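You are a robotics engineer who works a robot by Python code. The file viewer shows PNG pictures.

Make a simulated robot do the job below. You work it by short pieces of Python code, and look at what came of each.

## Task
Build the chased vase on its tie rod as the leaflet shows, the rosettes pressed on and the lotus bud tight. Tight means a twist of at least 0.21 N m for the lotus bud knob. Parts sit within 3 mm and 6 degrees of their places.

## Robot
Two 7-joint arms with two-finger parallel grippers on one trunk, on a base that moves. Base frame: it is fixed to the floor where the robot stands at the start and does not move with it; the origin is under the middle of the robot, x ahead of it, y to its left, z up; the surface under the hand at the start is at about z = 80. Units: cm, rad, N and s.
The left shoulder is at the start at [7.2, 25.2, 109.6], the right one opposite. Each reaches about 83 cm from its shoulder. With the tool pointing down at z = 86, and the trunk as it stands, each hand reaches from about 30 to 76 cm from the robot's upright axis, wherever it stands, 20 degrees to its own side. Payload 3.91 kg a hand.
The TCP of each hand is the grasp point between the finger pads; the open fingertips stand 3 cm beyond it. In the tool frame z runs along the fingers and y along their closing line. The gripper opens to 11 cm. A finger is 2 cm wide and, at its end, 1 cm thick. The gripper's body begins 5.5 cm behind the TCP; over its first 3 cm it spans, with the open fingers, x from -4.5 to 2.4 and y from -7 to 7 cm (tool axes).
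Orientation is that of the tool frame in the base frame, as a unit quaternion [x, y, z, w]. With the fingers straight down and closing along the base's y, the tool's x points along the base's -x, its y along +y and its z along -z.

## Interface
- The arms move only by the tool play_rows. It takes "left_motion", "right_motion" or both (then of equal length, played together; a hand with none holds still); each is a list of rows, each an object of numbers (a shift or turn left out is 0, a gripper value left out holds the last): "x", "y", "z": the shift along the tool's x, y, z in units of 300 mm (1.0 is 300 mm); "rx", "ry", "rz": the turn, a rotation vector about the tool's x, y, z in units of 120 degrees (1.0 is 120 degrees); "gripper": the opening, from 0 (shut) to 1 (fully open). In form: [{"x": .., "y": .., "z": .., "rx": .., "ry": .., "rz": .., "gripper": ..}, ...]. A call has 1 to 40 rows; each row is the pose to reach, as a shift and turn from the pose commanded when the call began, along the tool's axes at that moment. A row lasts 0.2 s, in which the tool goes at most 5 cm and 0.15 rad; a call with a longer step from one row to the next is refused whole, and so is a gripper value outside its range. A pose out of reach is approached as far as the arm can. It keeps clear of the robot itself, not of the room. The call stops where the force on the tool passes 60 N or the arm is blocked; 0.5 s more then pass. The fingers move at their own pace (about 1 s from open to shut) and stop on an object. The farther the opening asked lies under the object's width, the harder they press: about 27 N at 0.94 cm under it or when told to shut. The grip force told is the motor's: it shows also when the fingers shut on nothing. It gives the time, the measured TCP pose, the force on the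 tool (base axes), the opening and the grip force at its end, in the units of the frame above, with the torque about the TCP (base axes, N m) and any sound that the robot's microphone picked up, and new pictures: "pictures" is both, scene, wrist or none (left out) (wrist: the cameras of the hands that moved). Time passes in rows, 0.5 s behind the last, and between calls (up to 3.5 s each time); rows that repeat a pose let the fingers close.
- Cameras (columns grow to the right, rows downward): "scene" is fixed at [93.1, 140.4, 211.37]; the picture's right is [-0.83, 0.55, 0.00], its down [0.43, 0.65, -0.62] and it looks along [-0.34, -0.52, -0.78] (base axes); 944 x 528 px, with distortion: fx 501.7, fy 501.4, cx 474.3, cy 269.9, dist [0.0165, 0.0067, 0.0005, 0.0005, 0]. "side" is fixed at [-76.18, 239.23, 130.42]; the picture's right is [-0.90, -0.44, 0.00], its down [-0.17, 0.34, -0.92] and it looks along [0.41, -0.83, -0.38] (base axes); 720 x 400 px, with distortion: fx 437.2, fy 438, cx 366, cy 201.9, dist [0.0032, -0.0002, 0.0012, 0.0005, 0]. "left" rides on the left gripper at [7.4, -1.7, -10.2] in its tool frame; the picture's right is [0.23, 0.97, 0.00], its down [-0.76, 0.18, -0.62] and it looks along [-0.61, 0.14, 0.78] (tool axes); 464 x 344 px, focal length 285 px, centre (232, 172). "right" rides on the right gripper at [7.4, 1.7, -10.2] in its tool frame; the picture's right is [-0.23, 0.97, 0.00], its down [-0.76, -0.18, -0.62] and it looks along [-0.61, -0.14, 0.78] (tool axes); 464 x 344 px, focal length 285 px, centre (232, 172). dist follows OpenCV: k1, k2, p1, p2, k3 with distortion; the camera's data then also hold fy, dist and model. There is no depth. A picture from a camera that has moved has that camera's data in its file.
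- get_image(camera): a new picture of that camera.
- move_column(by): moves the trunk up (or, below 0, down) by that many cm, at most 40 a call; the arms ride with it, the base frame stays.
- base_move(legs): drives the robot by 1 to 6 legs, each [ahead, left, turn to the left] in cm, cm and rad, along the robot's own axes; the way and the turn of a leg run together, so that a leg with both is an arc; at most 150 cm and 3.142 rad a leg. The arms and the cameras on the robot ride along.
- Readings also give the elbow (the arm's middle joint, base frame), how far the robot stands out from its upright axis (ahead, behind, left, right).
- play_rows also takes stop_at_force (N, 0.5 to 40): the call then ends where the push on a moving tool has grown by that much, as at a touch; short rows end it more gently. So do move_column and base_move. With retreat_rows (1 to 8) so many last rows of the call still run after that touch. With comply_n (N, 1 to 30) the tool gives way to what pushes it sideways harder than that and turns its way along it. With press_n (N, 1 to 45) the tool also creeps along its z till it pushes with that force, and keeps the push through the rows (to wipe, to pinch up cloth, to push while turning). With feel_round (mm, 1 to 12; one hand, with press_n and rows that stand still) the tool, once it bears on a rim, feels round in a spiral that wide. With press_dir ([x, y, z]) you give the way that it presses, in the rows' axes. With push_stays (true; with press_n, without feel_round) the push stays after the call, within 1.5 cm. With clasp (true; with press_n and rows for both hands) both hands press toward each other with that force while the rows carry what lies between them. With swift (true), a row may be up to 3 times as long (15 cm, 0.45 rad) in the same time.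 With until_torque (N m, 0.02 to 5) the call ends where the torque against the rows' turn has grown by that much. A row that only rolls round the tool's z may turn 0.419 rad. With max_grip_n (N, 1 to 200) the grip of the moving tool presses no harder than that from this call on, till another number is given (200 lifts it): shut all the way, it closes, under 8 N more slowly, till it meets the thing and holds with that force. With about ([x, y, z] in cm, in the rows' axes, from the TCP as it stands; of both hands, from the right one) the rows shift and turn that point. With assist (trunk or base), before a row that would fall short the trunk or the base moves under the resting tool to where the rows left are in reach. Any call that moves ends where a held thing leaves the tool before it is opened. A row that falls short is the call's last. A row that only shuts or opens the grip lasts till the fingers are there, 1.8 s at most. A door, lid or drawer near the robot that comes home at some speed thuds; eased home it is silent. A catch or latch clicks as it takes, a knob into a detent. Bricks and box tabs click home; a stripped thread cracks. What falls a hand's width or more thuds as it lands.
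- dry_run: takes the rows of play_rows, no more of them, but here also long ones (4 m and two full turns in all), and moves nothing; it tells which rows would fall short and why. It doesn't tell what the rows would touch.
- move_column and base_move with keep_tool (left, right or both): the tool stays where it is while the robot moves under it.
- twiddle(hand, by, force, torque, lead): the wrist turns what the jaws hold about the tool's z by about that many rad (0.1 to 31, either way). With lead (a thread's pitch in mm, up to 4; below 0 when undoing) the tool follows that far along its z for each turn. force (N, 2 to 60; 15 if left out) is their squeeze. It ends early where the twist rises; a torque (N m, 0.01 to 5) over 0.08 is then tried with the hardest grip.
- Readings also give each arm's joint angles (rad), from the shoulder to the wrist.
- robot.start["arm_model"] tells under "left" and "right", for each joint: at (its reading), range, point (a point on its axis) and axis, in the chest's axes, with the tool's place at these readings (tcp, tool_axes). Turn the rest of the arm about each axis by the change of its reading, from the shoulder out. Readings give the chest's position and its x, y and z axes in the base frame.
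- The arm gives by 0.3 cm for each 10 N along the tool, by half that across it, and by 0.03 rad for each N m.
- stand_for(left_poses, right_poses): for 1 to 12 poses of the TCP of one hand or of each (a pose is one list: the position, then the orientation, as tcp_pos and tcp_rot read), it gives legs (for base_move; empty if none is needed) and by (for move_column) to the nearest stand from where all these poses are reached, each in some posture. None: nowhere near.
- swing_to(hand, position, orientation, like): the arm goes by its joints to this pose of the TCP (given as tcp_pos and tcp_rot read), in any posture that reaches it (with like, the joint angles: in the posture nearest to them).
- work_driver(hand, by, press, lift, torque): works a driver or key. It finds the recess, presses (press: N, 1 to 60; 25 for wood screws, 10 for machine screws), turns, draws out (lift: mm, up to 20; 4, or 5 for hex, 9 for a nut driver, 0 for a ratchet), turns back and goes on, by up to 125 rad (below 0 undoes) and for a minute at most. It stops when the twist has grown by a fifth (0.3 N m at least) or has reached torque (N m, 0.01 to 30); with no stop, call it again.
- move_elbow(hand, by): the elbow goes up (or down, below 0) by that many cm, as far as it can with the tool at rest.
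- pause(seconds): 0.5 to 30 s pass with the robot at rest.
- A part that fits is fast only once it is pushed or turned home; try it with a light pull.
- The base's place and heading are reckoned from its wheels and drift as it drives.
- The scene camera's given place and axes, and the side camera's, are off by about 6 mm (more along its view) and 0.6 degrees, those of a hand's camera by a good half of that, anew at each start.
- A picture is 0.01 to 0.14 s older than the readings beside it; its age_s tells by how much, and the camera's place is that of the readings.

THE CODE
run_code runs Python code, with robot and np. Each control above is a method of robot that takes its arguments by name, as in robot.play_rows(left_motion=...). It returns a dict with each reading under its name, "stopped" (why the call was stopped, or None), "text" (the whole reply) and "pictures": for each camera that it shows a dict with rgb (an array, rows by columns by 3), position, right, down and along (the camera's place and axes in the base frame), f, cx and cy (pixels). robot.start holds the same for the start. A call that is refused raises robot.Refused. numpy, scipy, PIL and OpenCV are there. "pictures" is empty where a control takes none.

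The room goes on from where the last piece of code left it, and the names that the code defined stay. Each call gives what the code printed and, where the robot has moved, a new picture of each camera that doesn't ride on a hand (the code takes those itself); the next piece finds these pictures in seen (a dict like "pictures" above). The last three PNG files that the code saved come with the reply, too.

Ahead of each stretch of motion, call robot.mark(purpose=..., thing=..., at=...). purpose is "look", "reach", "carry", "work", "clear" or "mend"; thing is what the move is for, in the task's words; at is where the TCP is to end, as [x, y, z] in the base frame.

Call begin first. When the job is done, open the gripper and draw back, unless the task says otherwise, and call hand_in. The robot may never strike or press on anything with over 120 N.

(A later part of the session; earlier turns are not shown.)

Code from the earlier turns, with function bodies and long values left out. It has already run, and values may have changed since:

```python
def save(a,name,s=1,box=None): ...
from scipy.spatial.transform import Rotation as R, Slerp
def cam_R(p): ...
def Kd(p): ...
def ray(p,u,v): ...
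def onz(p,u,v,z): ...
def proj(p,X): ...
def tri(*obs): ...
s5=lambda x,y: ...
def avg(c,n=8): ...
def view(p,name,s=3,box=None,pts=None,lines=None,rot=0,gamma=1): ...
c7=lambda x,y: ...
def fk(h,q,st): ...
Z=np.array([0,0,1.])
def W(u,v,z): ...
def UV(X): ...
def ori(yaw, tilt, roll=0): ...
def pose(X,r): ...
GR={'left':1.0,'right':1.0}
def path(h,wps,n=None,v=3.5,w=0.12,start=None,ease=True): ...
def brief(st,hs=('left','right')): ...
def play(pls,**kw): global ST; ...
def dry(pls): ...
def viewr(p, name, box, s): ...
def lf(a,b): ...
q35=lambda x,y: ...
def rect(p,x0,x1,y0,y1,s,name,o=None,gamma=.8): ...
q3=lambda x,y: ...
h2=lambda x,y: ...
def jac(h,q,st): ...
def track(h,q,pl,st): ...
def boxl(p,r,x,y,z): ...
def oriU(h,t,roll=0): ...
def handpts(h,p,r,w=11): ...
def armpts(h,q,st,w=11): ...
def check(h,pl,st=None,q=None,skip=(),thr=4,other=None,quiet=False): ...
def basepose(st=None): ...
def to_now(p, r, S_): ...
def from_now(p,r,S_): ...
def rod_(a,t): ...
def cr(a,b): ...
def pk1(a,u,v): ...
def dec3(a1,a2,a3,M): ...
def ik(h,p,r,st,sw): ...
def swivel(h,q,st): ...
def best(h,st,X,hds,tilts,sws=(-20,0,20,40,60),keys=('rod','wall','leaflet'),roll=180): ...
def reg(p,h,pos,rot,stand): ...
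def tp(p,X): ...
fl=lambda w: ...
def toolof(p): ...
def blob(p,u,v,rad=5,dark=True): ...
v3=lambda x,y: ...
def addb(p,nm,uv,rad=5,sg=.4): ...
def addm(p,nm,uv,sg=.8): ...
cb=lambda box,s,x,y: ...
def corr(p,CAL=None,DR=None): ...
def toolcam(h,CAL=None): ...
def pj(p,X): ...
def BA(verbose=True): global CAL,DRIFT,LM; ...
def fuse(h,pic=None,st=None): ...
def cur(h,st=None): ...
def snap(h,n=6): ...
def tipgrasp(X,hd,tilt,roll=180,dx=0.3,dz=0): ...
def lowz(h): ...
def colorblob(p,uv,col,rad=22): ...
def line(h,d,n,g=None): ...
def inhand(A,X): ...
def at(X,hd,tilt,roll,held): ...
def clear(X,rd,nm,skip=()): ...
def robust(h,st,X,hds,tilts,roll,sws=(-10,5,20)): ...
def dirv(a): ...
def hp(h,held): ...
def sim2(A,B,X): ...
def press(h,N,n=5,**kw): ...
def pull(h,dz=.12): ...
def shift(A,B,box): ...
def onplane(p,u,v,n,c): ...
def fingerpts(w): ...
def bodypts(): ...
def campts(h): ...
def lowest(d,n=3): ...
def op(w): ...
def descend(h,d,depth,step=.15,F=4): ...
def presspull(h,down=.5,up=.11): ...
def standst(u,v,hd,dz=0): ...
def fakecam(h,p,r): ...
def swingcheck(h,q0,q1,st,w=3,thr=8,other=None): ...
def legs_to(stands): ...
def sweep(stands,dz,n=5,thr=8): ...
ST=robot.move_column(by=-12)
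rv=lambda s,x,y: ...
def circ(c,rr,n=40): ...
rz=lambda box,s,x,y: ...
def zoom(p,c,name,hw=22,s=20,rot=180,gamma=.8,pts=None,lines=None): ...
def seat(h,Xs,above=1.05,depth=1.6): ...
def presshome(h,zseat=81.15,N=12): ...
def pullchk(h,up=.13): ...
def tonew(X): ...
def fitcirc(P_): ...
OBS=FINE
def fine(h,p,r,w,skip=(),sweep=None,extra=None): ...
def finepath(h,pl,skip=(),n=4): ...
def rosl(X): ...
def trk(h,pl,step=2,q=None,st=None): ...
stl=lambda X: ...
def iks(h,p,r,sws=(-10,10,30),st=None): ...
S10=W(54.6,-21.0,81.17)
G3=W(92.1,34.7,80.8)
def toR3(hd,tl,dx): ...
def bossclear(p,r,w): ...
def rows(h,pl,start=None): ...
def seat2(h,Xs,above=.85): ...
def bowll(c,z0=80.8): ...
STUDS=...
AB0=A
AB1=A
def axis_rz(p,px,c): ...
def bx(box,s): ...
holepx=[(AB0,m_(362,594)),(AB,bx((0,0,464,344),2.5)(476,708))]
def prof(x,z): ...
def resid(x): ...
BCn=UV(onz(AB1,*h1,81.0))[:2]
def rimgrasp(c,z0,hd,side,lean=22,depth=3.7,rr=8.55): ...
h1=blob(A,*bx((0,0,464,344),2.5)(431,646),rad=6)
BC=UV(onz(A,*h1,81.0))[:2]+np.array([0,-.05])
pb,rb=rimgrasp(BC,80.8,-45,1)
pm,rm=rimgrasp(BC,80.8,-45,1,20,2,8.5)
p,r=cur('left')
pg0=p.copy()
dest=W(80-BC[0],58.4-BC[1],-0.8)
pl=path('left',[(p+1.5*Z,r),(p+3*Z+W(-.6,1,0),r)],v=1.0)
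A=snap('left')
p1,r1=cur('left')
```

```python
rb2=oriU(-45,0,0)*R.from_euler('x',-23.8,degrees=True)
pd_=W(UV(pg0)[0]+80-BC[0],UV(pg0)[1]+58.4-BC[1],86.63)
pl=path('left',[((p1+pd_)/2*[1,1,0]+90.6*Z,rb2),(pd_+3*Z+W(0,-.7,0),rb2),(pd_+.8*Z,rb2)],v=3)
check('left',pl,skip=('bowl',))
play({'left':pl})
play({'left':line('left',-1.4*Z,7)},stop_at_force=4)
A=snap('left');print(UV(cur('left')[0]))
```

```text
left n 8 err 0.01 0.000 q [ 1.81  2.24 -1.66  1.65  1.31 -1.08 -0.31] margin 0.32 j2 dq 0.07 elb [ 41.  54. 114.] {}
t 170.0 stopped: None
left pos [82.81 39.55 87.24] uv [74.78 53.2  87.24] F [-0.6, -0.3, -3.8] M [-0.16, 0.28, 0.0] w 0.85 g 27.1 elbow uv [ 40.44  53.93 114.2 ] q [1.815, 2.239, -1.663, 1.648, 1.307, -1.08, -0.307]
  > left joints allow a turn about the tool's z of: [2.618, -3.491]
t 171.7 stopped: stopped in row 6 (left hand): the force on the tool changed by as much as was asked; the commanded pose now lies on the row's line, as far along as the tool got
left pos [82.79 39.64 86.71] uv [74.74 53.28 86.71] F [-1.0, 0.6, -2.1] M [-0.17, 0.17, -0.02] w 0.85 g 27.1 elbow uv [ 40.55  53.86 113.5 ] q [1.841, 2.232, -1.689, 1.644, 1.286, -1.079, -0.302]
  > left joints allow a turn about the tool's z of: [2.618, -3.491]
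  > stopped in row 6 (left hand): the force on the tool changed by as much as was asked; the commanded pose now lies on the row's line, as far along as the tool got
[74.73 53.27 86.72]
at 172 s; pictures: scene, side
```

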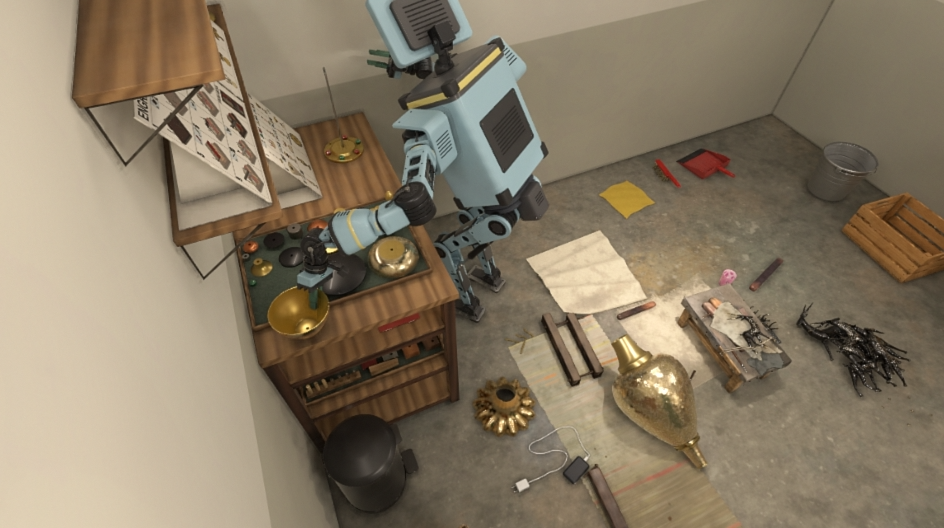

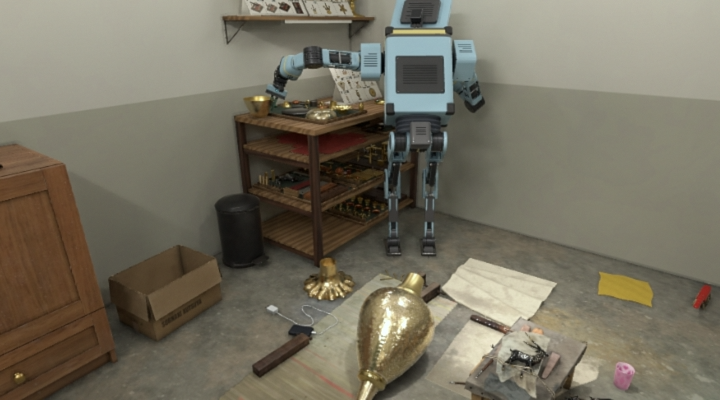

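```python
BCnew=np.array([79.95,58.45]);OBS['bowl']=(79.95,58.45,8.6,90.2)
S310=W(52.3,-27.1,81.17)
for tl in (18,21,24,27):
    pg,rg_=tipgrasp(G3+.22*Z,0,tl,0,dx=.6);print('tilt',tl,lowest(fine('left',pg,rg_,2.6,skip=('g3',))))
    for hd in (160,170,180,190):
        p,r=tipgrasp(S310+.22*Z,hd,tl,0,dx=.6)
        o=iks('left',p,r,(0,));o2=iks('left',p+2.5*Z,r,(0,))
        print('   ',hd,bossclear(p,r,2.0),bossclear(p,r,2.6),[(x[1][3],x[3]) for x in o],[(x[1][3],x[3]) for x in o2])
```

```text
tilt 18 [('trayrim', 0.41), ('bell', 1.09), ('back', 1.11)]
    160 0.18 0.11 [(0.86, {})] [(0.88, {})]
    170 0.04 -0.05 [(0.94, {'leaflet': (2.9, 'cam')})] [(0.95, {})]
    180 -0.05 -0.05 [(1.01, {})] [(1.03, {})]
    190 -0.05 -0.16 [(1.08, {})] [(1.1, {})]
tilt 21 [('trayrim', 0.44), ('bell', 1.07), ('back', 1.65)]
    160 0.25 0.18 [(0.78, {'leaflet': (2.4, 'cam')})] [(0.8, {})]
    170 0.1 0.05 [(0.87, {'leaflet': (2.2, 'cam')})] [(0.89, {})]
    180 0.05 0.05 [(0.96, {'leaflet': (2.3, 'cam')})] [(0.98, {})]
    190 0.05 -0.11 [(1.05, {'leaflet': (2.7, 'cam')})] [(1.07, {})]
tilt 24 [('trayrim', 0.47), ('bell', 1.03), ('back', 1.77)]
    160 0.33 0.26 [(0.67, {'leaflet': (1.6, 'cam')})] [(0.7, {'leaflet': (2.9, 'cam')})]
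    170 0.18 0.14 [(0.79, {'leaflet': (1.4, 'cam')})] [(0.82, {'leaflet': (2.6, 'cam')})]
    180 0.14 0.07 [(0.91, {'leaflet': (1.5, 'cam')})] [(0.93, {'leaflet': (2.7, 'cam')})]
    190 0.14 -0.05 [(1.02, {'leaflet': (1.9, 'cam')})] [(1.04, {})]
tilt 27 [('trayrim', 0.52), ('bell', 1.0), ('belltop', 1.81)]
    160 0.41 0.34 [] []
    170 0.27 0.23 [(0.71, {'leaflet': (0.7, 'cam')})] [(0.74, {'leaflet': (1.9, 'cam')})]
    180 0.23 0.13 [(0.85, {'leaflet': (0.8, 'cam')})] [(0.87, {'leaflet': (2.0, 'cam')})]
    190 0.2 0.03 [(0.98, {'leaflet': (1.2, 'cam')})] [(1.0, {'leaflet': (2.4, 'cam')})]
at 172 s; pictures: none, as the robot has not moved
```

```python
p0,r0=cur('left');az0=r0.apply([0,0,1]);g=2.6/11
pg,rg_=tipgrasp(G3+.24*Z,0,24,0,dx=.62);az=rg_.apply([0,0,1])
GR['left']=g
wps=[(p0-az0*4,r0,g),(p0-az0*8,r0,g),(W(76,44,95),oriU(-25,10,0)*R.from_euler('x',-12,degrees=True),g),(pg-az*8,rg_,g),(pg-az*4.5,rg_,g)]
pl=[(p0-.1*Z,r0,g)]+path('left',wps,v=3.5,w=.12);print(len(pl))
finepath('left',pl[5:],skip=('g3',));check('left',pl,thr=5);print(dry({'left':pl+[(pg,rg_,g)]}))
robot.mark(purpose='reach',thing='green rosette',at=pg.tolist())
play({'left':pl})
A=snap('left',8);AG=A
view(A,'b.png',2,rot=180,gamma=.8,lines=[np.array([W(93.7,v,81.75) for v in (25,35,45)]),np.array([W(93.7,v,80.8) for v in (25,35,45)])])
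m=zoom(A,proj(A,G3+.5*Z)[0],'a.png',hw=35,s=12,lines=rosl(G3))
```

```text
15
[('bowl', (2.29, 0)), ('belltop', (2.47, 9)), ('bell', (3.58, 9)), ('back', (3.62, 9))]
left n 15 err 0.01 0.000 q [ 1.83  1.77 -1.5   1.31  1.46 -1.03  0.54] margin 0.23 j2 dq 0.12 elb [ 53.  46. 110.] {'back': (4.9, 'motor', 14), 'table': (3.2, 'finger', 0), 'bigblk': (3.6, 'finger', 0), 'bowl': (-3.7, 'finger', 0), 'belltop': (3.6, 'finger', 14)}
every row is in reach
t 175.2 stopped: None
left pos [94.04 18.72 88.27] uv [89.42 34.61 88.27] F [-0.5, -0.2, 0.1] M [-0.04, -0.02, -0.01] w 2.62 g 0.0 elbow uv [ 53.    45.52 110.8 ] q [1.763, 1.77, -1.442, 1.304, 1.478, -1.025, 0.529]
  > left joints allow a turn about the tool's z of: [3.491, -2.443]
at 175 s; pictures: scene, side, b.png, a.png
```

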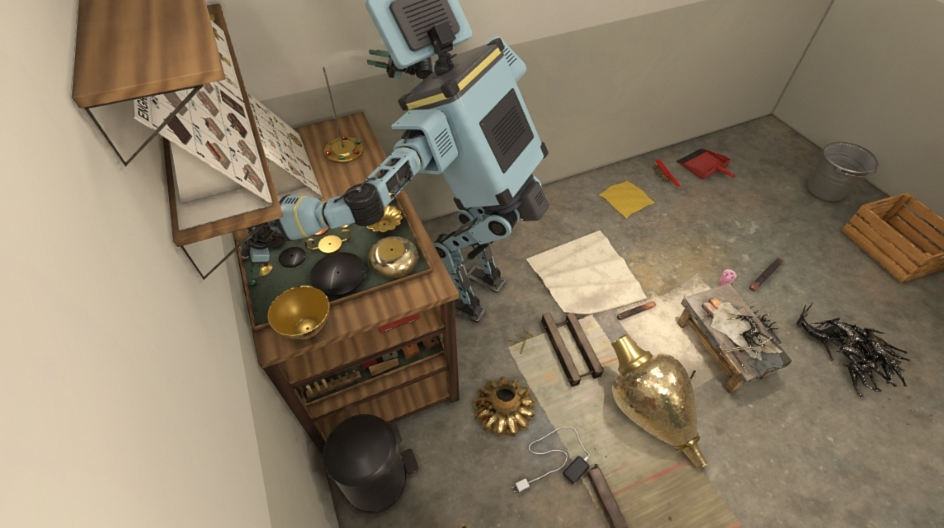

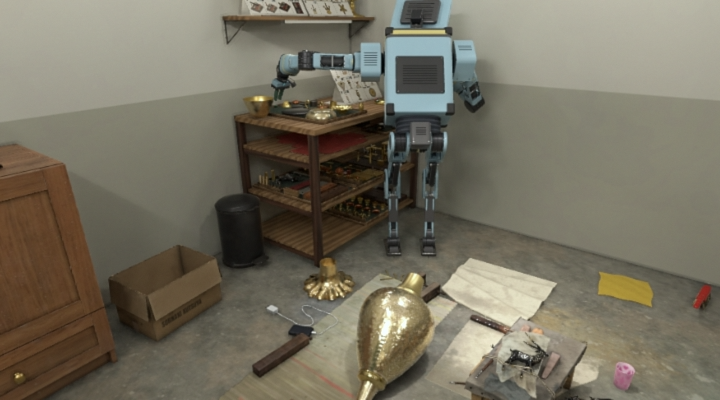

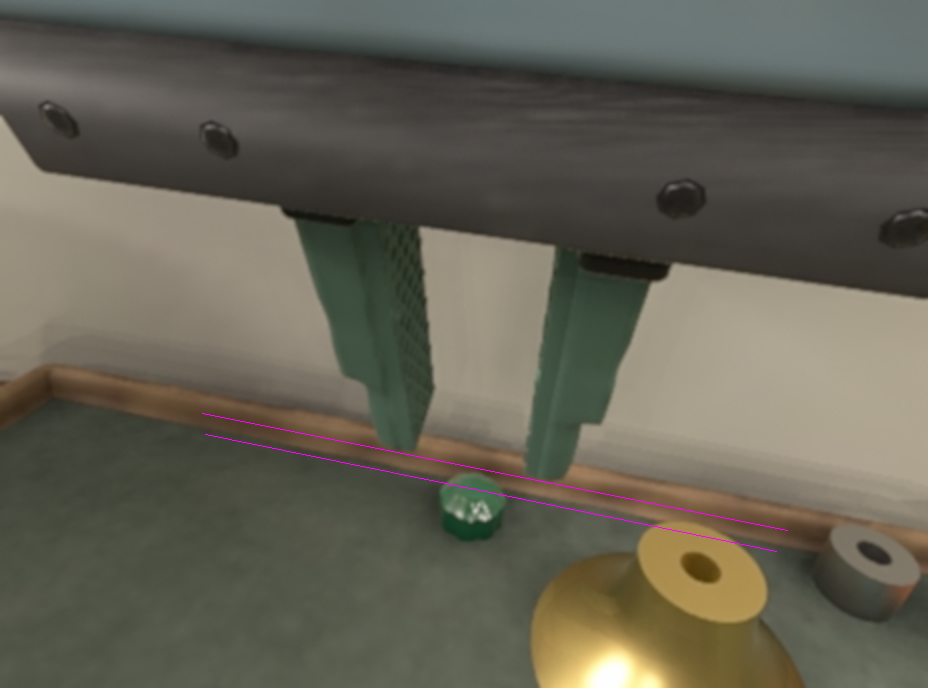

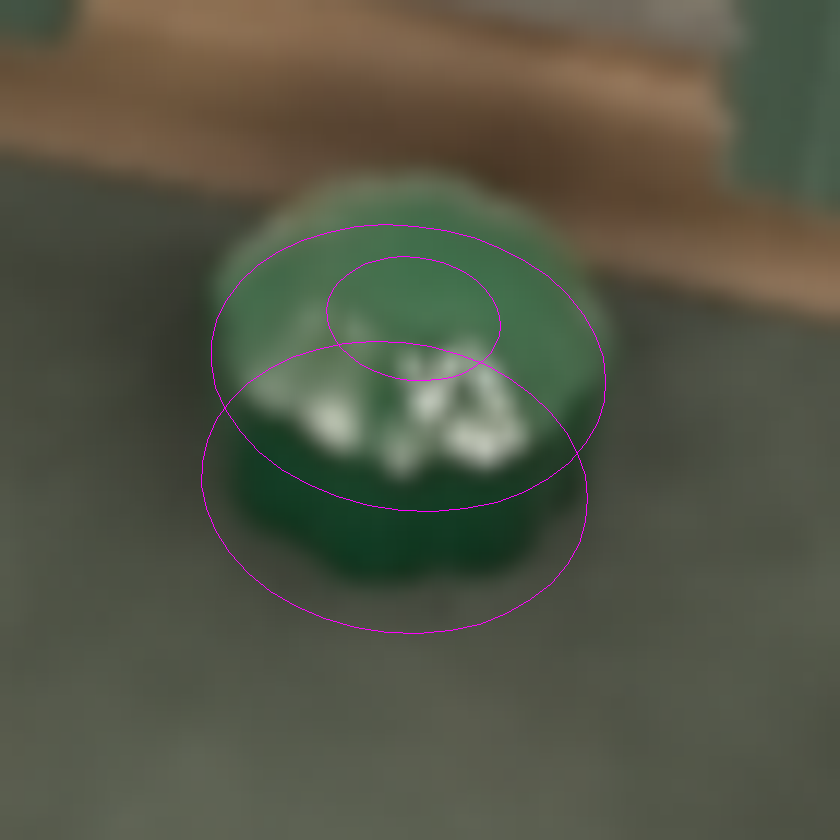

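```python
c0=proj(A,G3+.5*Z)[0];G3=onz(A,c0[0]-8/12,c0[1]+40/12,81.3)-.5*Z;print(UV(G3))
m=zoom(A,proj(A,G3+.5*Z)[0],'b.png',hw=35,s=8,lines=rosl(G3))
pg,rg_=tipgrasp(G3+.22*Z,0,24,0,dx=.6);az=rg_.apply([0,0,1])
pl=path('left',[(pg-az*2.2,rg_),(pg,rg_)],v=1.0)
play({'left':pl},stop_at_force=6)
A=snap('left');print(lowz('left'),inhand(A,G3))
m=zoom(A,proj(A,G3+.5*Z)[0],'a.png',hw=50,s=8,lines=rosl(G3))
```

```text
[92.4  34.71 80.8 ]
t 177.6 stopped: None
left pos [95.95 18.4  84.05] uv [91.36 34.62 84.05] F [-0.1, -0.4, 0.1] M [-0.02, 0.03, 0.0] w 2.62 g 0.0 elbow uv [ 55.32  43.06 109.42] q [1.712, 1.676, -1.515, 1.157, 1.545, -0.909, 0.485]
  > left joints allow a turn about the tool's z of: [3.491, -2.443]
80.96163093872309 [0.38 0.05 3.4 ]
at 178 s; pictures: scene, side, b.png, a.png
```

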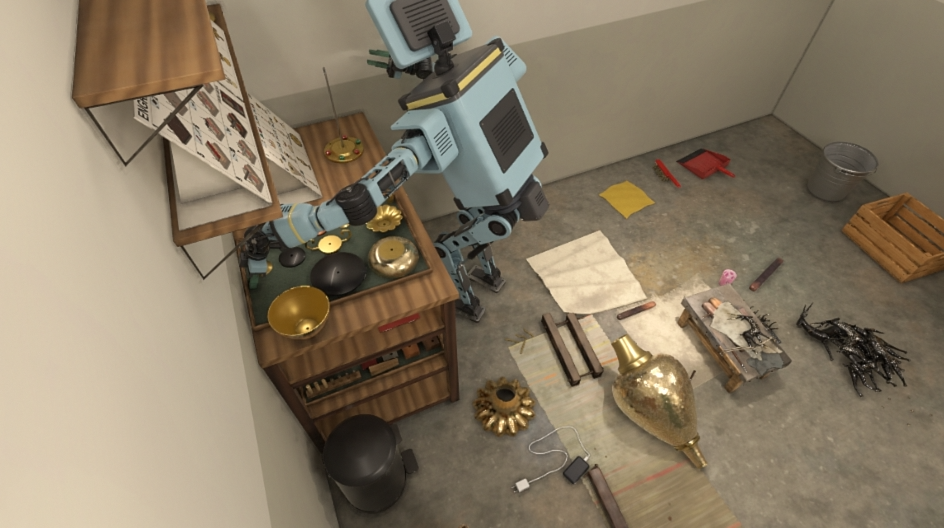

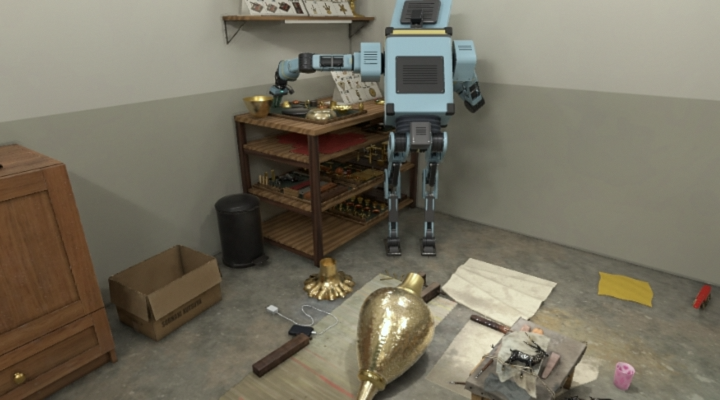

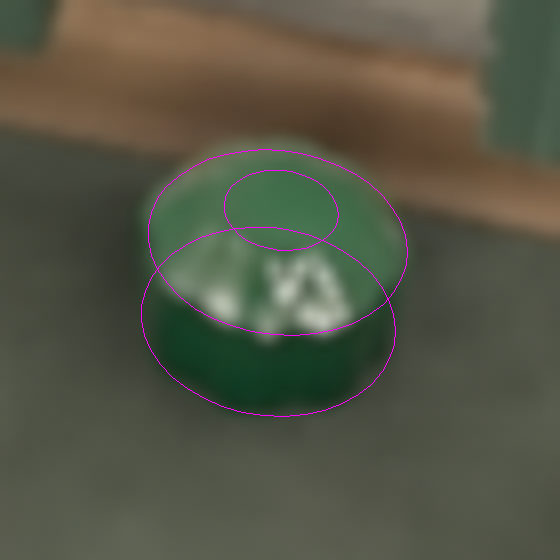

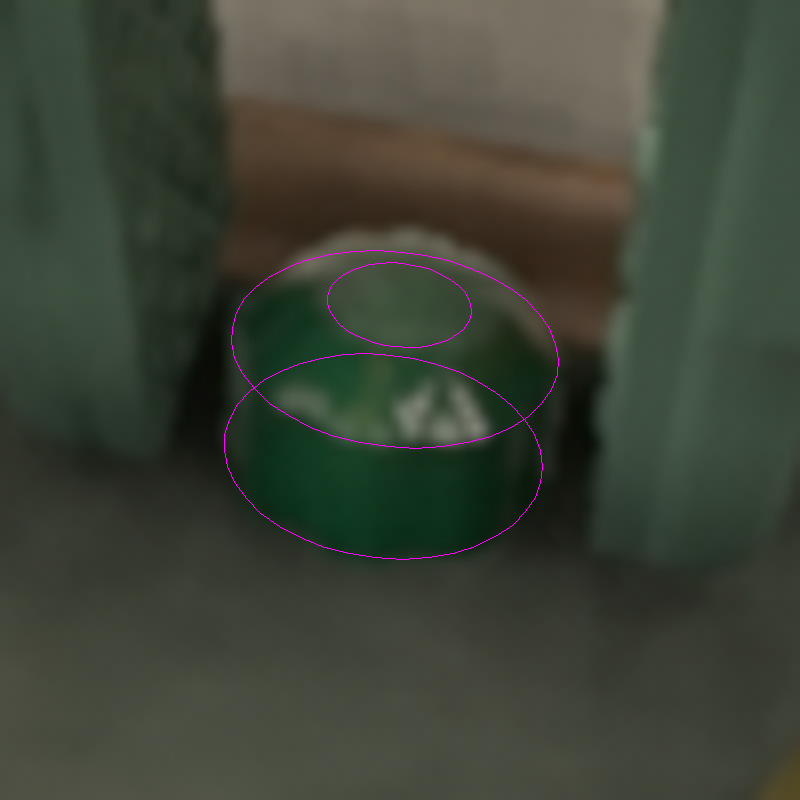

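```python
p,r=cur('left');play({'left':[(p+.05*Z,r,0.0)]})
A=snap('left');held=inhand(A,G3);print(held,lowz('left'));held[1]=0
m=zoom(A,proj(A,G3+.5*Z)[0],'a.png',hw=50,s=8,lines=rosl(G3))
for hd in(160,165,170):
    p,r=at(S310,hd,24,0,held);print(hd,bossclear(p,r,2.0),bossclear(p,r,2.6),[(o[1],o[3]) for o in iks('left',p,r,(-10,10))])
p0,r0=cur('left');az0=r0.apply([0,0,1])
pa,ra=at(S310+2.6*Z,164,24,0,held)
wps=[(p0-az0*.6+1.2*Z,r0),(p0-az0*5+2.5*Z,r0),(W(78,28,95),oriU(-25,14,0)),(W(62,8,96),oriU(-75,12,0)),(W(56.5,-9,94),oriU(-120,15,0)),(W(56,-21,91),oriU(-165,20,0)),(pa+1.2*Z+W(.6,.8,0),ra),(pa,ra)]
pl=path('left',wps,v=4.2,w=.13);print(len(pl))
trk('left',pl,5);finepath('left',pl,skip=('g3',));check('left',pl,thr=5)
print(dry({'left':pl+[(pa-2.7*Z,ra,None)]}))
```

```text
t 178.3 stopped: None
left pos [95.94 18.51 84.02] uv [91.33 34.73 84.02] F [0.0, -0.2, -0.1] M [-0.02, -0.03, 0.0] w 1.96 g 27.1 elbow uv [ 55.32  43.06 109.42] q [1.712, 1.676, -1.511, 1.157, 1.545, -0.911, 0.483]
  > left joints allow a turn about the tool's z of: [3.491, -2.443]
[ 0.35 -0.03  3.38] 80.93084639945329
160 0.36 0.29 [([1.93, 0.22, -1.4, 0.66, 1.73, -1.74, -2.1], {'leaflet': (1.5, 'cam')}), ([2.04, 0.22, -1.76, 0.66, 2.05, -1.62, -2.14], {'leaflet': (1.5, 'cam')})]
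165 0.27 0.17 [([1.92, 0.26, -1.4, 0.72, 1.74, -1.7, -2.0], {'leaflet': (1.4, 'cam')}), ([2.04, 0.26, -1.76, 0.72, 2.07, -1.58, -2.04], {'leaflet': (1.4, 'cam')})]
170 0.19 0.07 [([1.92, 0.3, -1.4, 0.78, 1.76, -1.66, -1.89], {'leaflet': (1.3, 'cam')}), ([2.05, 0.29, -1.76, 0.78, 2.08, -1.54, -1.94], {'leaflet': (1.3, 'cam')})]
31
0 [91. 35. 85.] [ 1.73  1.69 -1.48  1.18  1.53 -0.95  0.49] sw 15 d 57 e 0.0 [ 55.  44. 110.]
5 [79. 29. 95.] [ 1.81  1.92 -1.27  1.7   1.58 -1.34  0.34] sw 3 d 47 e 0.0 [ 49.  49. 113.]
10 [66. 14. 96.] [ 1.84  1.81 -1.18  2.14  1.64 -1.44  0.25] sw -1 d 36 e 0.0 [ 52.  47. 112.]
15 [59. -0. 95.] [ 1.85  1.36 -1.14  2.13  1.63 -1.52  0.02] sw -8 d 36 e 0.0 [ 60.  34. 108.]
20 [ 56. -13.  93.] [ 1.86  0.95 -1.18  1.78  1.64 -1.55 -0.58] sw -13 d 45 e 0.0 [ 62.  21. 105.]
25 [ 56. -22.  91.] [ 1.89  0.6  -1.22  1.26  1.69 -1.67 -1.37] sw -16 d 55 e 0.0 [ 59.  10. 104.]
30 [ 53. -27.  87.] [ 1.93  0.26 -1.29  0.74  1.67 -1.78 -1.98] sw -16 d 62 e 0.0 [ 52.   0. 104.]
[('trayrim', (1.4, 0)), ('back', (1.76, 0)), ('bell', (2.5, 0)), ('belltop', (3.36, 0))]
left n 31 err 0.03 0.000 q [ 1.93  0.26 -1.29  0.74  1.67 -1.78 -1.98] margin 0.21 j6 dq 0.17 elb [ 52.   0. 104.] {'rod': (4.5, 'fore', 30), 'back': (3.0, 'motor', 0), 'table': (3.0, 'finger', 0), 'leaflet': (2.7, 'cam', 27), 'bell': (3.5, 'finger', 0), 'belltop': (3.3, 'finger', 0)}
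every row is in reach
at 178 s; pictures: scene, side, a.png
```

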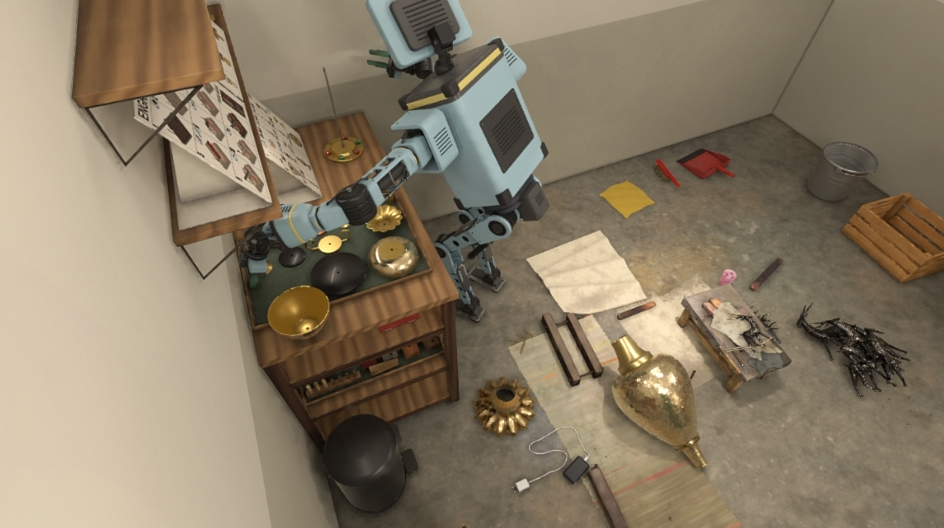

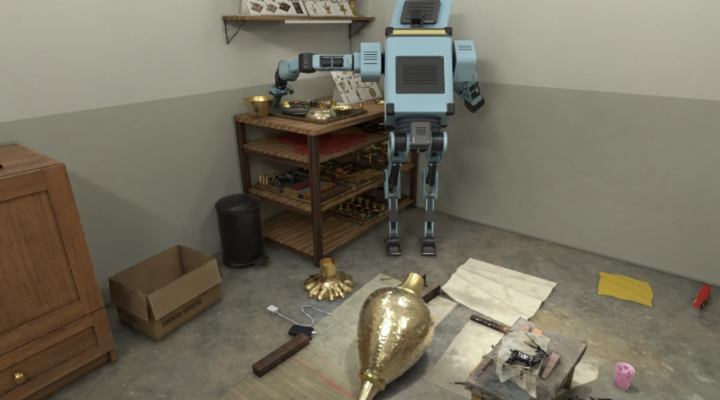

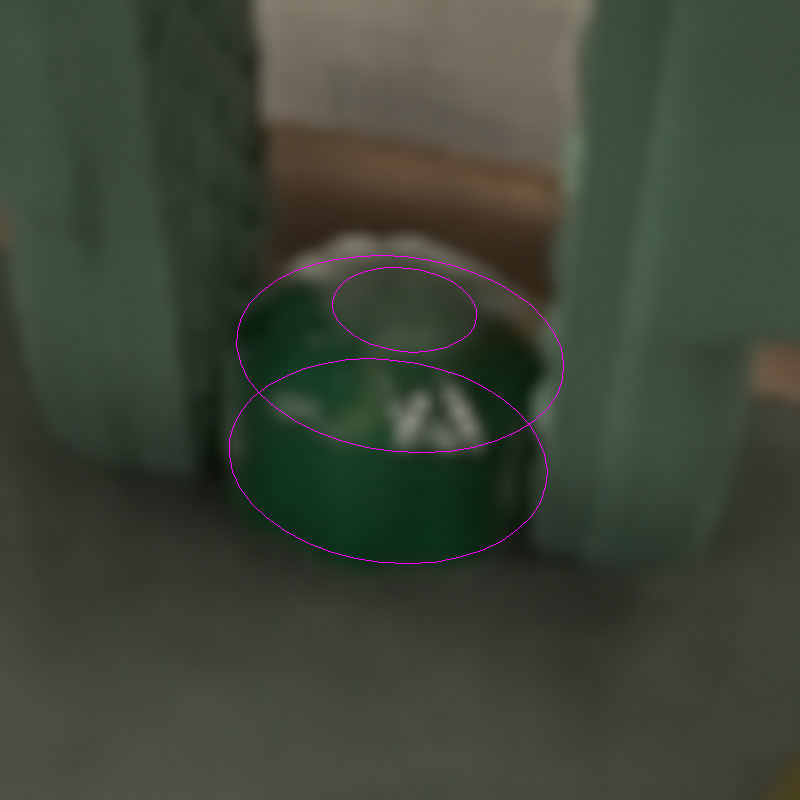

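```python
pa,ra=at(S310+2.6*Z,162,24,0,held)
wps[-2]=(pa+1.2*Z+W(.5,.8,0),ra);wps[-1]=(pa,ra)
pl=path('left',wps,v=4.2,w=.13);check('left',pl,thr=5)
robot.mark(purpose='carry',thing='green rosette',at=pa.tolist())
play({'left':pl})
A=snap('left',8);A310=A
print(UV(hp('left',held)))
m=zoom(A,proj(A,S310+1.3*Z)[0],'a.png',hw=50,s=8,lines=rosl(hp('left',held))+stl(S310))
view(A,'b.png',2.5,rot=180,gamma=.8,lines=rosl(S10)+rosl(STUDS[250]))
print({k:x for k,x in clear(*armpts('left',ST['left_joint angles'],ST,2)).items() if x[0]<6})
```

```text
left n 32 err 0.03 0.000 q [ 1.93  0.24 -1.3   0.72  1.66 -1.79 -2.03] margin 0.20 j6 dq 0.16 elb [ 52.  -0. 104.] {'rod': (4.3, 'fore', 31), 'back': (3.0, 'motor', 0), 'table': (2.9, 'finger', 0), 'leaflet': (2.7, 'cam', 31), 'bell': (3.5, 'finger', 0), 'belltop': (3.2, 'finger', 0)}
t 185.1 stopped: None
left pos [ 47.97 -36.3   87.31] uv [ 53.5  -27.51  87.31] F [0.6, 0.7, 0.1] M [-0.01, -0.03, 0.0] w 1.96 g 27.2 elbow uv [ 51.97  -0.07 104.96] q [1.932, 0.241, -1.307, 0.707, 1.672, -1.785, -2.037]
  > left joints allow a turn about the tool's z of: [0.873, -5.061]
[ 52.51 -27.18  84.1 ]
{'rod': (4.4, 'fore'), 'table': (4.9, 'finger'), 'leaflet': (2.7, 'cam')}
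at 185 s; pictures: scene, side, a.png, b.png
```

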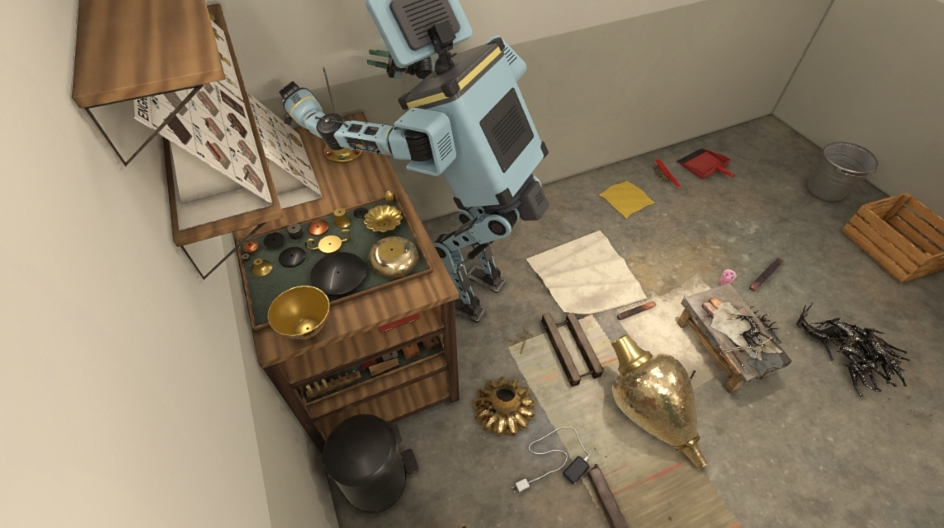

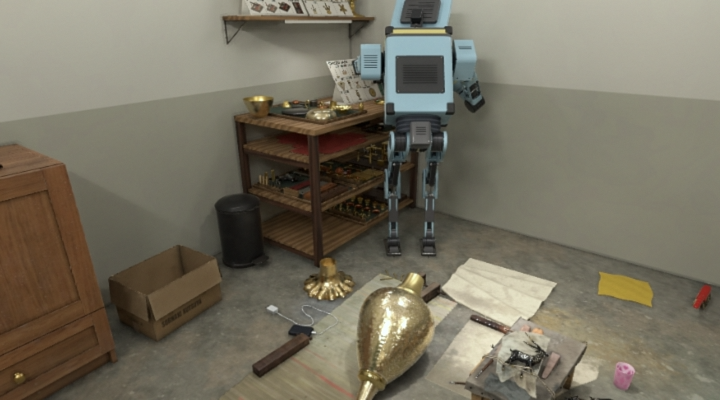

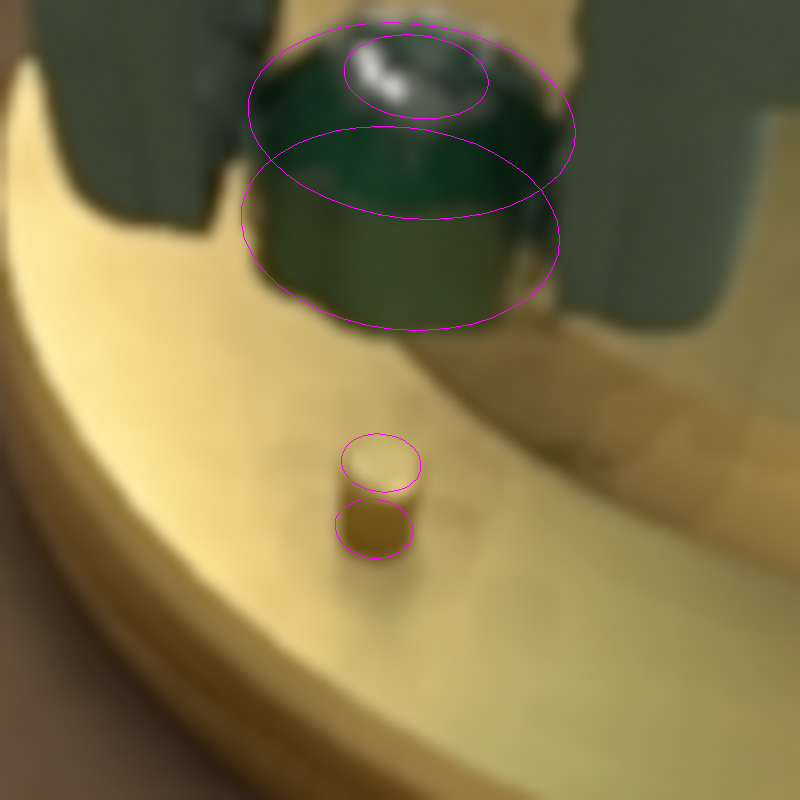

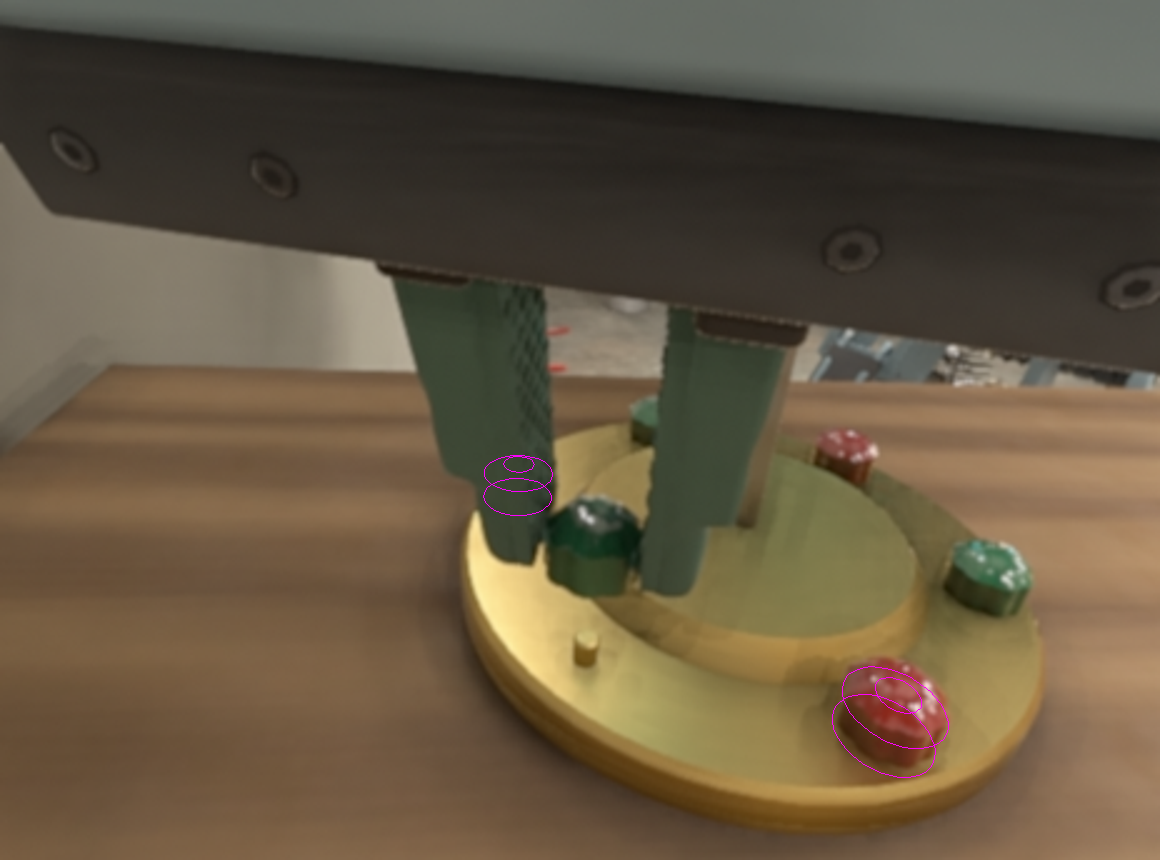

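```python
robot.mark(purpose='work',thing='press green rosette onto its stud',at=(S310-cur('left')[1].apply(held)).tolist())
A=seat2('left',S310)
e=hp('left',held)-S310
if np.hypot(e[0],e[1])<.2 and ST['stopped'] is None:
    press('left',12,n=3,feel_round=3)
    A=snap('left');print('held at',UV(hp('left',held)))
m=zoom(A,proj(A,S310+.6*Z)[0],'a.png',hw=50,s=8,lines=rosl(S310))
```

```text
t 186.4 stopped: None
left pos [ 47.78 -36.36  85.27] uv [ 53.32 -27.6   85.27] F [-1.4, 0.4, -0.3] M [-0.02, -0.03, -0.01] w 1.96 g 26.7 elbow uv [ 51.78  -0.14 103.56] q [1.899, 0.239, -1.307, 0.709, 1.656, -1.756, -2.046]
  > left joints allow a turn about the tool's z of: [0.873, -5.061]
held at [ 52.32 -27.17  82.11]
t 188.8 stopped: stopped in row 3 (left hand): it sank and bears again, or is held from two sides; the commanded pose is now the measured one
left pos [ 47.76 -36.18  84.39] uv [ 53.27 -27.43  84.39] F [-1.8, 1.1, 1.9] M [0.06, 0.07, 0.0] w 1.96 g 27.0 elbow uv [ 51.22  -0.65 103.3 ] q [1.887, 0.22, -1.302, 0.66, 1.649, -1.758, -2.075]
  > left joints allow a turn about the tool's z of: [0.873, -5.061]
  > the left tool went since the first touch: [0.0, 0.0, -0.1]
  > heard: snap
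  > stopped in row 3 (left hand): it sank and bears again, or is held from two sides; the commanded pose is now the measured one
held at [ 52.19 -27.11  81.18]
at 189 s; pictures: scene, side, a.png
```

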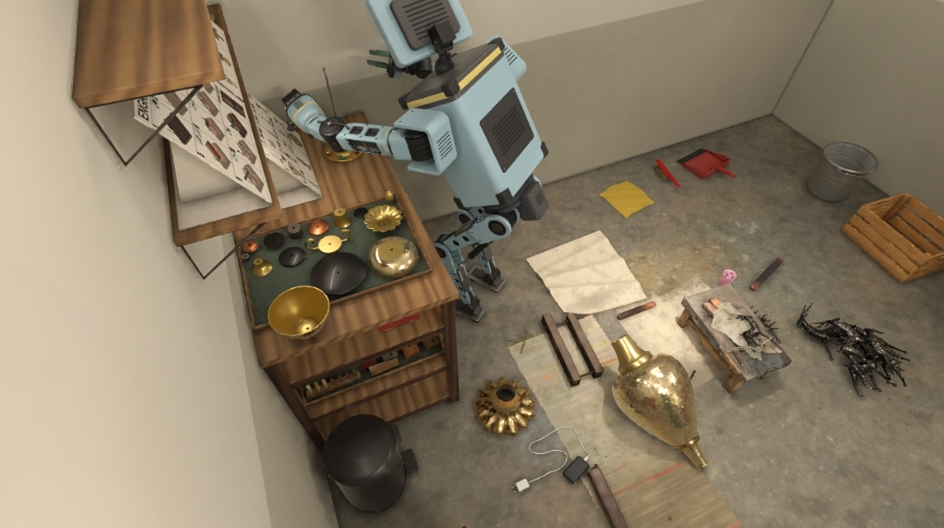

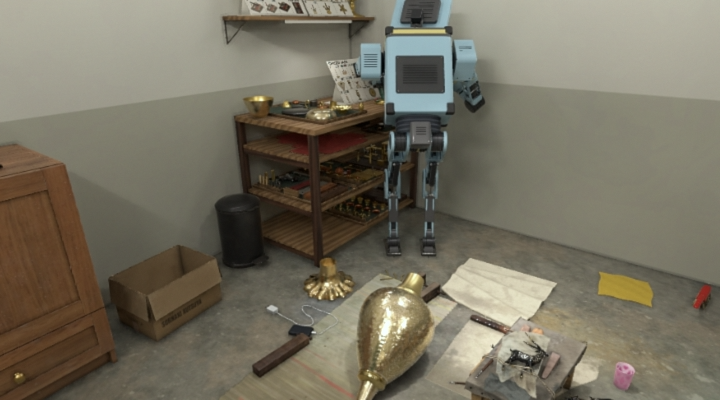

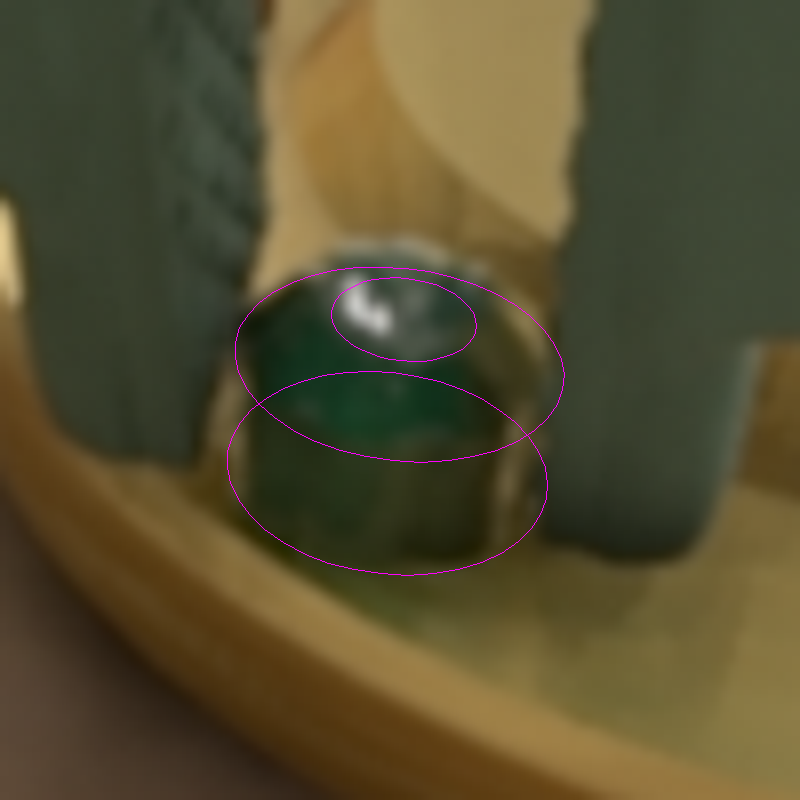

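```python
def pull(h,N=2.5,n=5):
    p,r=cur(h);play({h:[(p,r,None)]*n},press_n=N,press_dir=[float(x) for x in r.inv().apply([0,0,1.])]);A=snap(h);print('held at',UV(hp(h,held)));return A
robot.mark(purpose='work',thing='check green rosette with a light pull',at=cur('left')[0].tolist())
A=pull('left')
m=zoom(A,proj(A,S310+.6*Z)[0],'a.png',hw=50,s=8,lines=rosl(S310))
```

```text
t 190.0 stopped: None
left pos [ 47.76 -36.18  84.39] uv [ 53.27 -27.43  84.39] F [-2.0, 1.0, -1.0] M [0.02, 0.03, -0.02] w 1.96 g 27.2 elbow uv [ 51.32  -0.9  103.19] q [1.885, 0.22, -1.299, 0.663, 1.648, -1.758, -2.073]
  > left joints allow a turn about the tool's z of: [0.873, -5.061]
held at [ 52.19 -27.1   81.18]
at 190 s; pictures: scene, side, a.png
```

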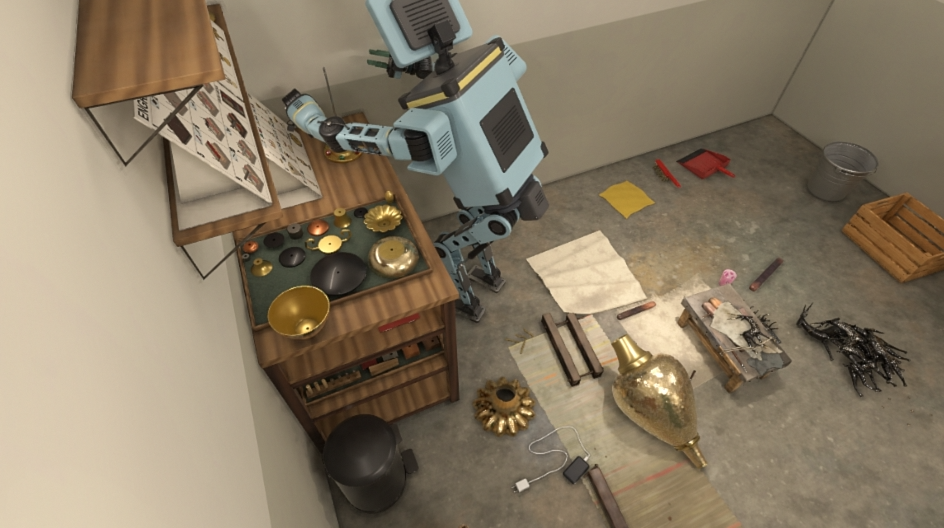

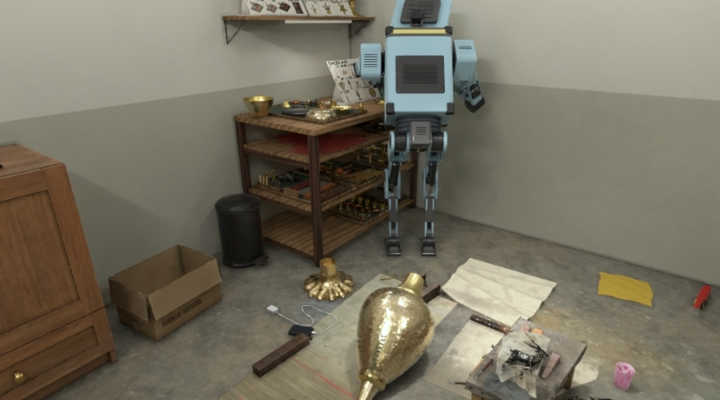

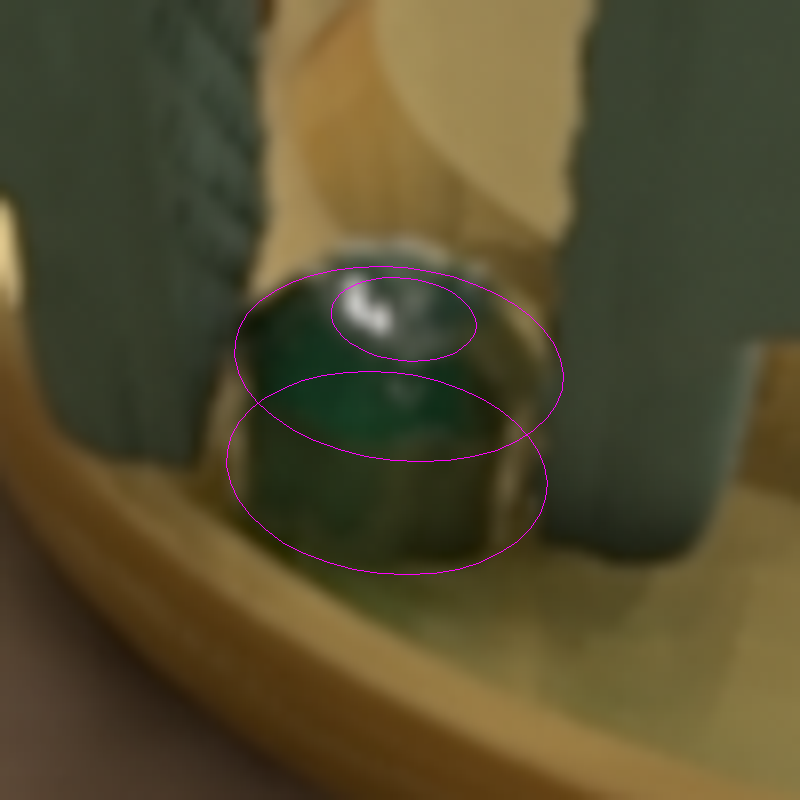

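```python
p0,r0=cur('left');az0=r0.apply([0,0,1]);g=2.6/11;GR['left']=g
pg,rg_=tipgrasp(S10+.3*Z,-140,28,0,dx=.55)
wps=[(p0+1.2*Z,r0,g),(p0+3*Z+W(.3,.8,0),r0,g),(pg+3.5*Z+W(.3,-1.5,0),oriU(-155,26,0),2.8/11),(pg+2.2*Z,rg_,2.8/11)]
pl=[(p0,r0,g)]+path('left',wps,v=2.5,w=.12);print(len(pl));check('left',pl,thr=5)
robot.mark(purpose='mend',thing='red rosette that popped loose',at=pg.tolist())
play({'left':pl})
A=snap('left',8)
m=zoom(A,proj(A,S10+.6*Z)[0],'a.png',hw=50,s=8,lines=rosl(S10))
view(A,'b.png',2,rot=180,gamma=.8)
```

```text
13
left n 13 err 0.01 0.000 q [ 1.71  0.78 -1.16  1.51  1.66 -1.36 -0.87] margin 0.21 j6 dq 0.13 elb [ 60.  16. 101.] {'rod': (4.2, 'fore', 0), 'table': (1.9, 'finger', 0), 'leaflet': (1.3, 'cam', 0)}
t 193.4 stopped: None
left pos [ 51.14 -29.52  86.88] uv [ 55.45 -20.29  86.88] F [-1.4, 0.1, 0.2] M [0.03, 0.02, 0.01] w 2.78 g 0.0 elbow uv [ 59.84  16.49 100.79] q [1.691, 0.77, -1.129, 1.504, 1.641, -1.372, -0.874]
  > left joints allow a turn about the tool's z of: [2.094, -3.84]
at 193 s; pictures: scene, side, a.png, b.png
```

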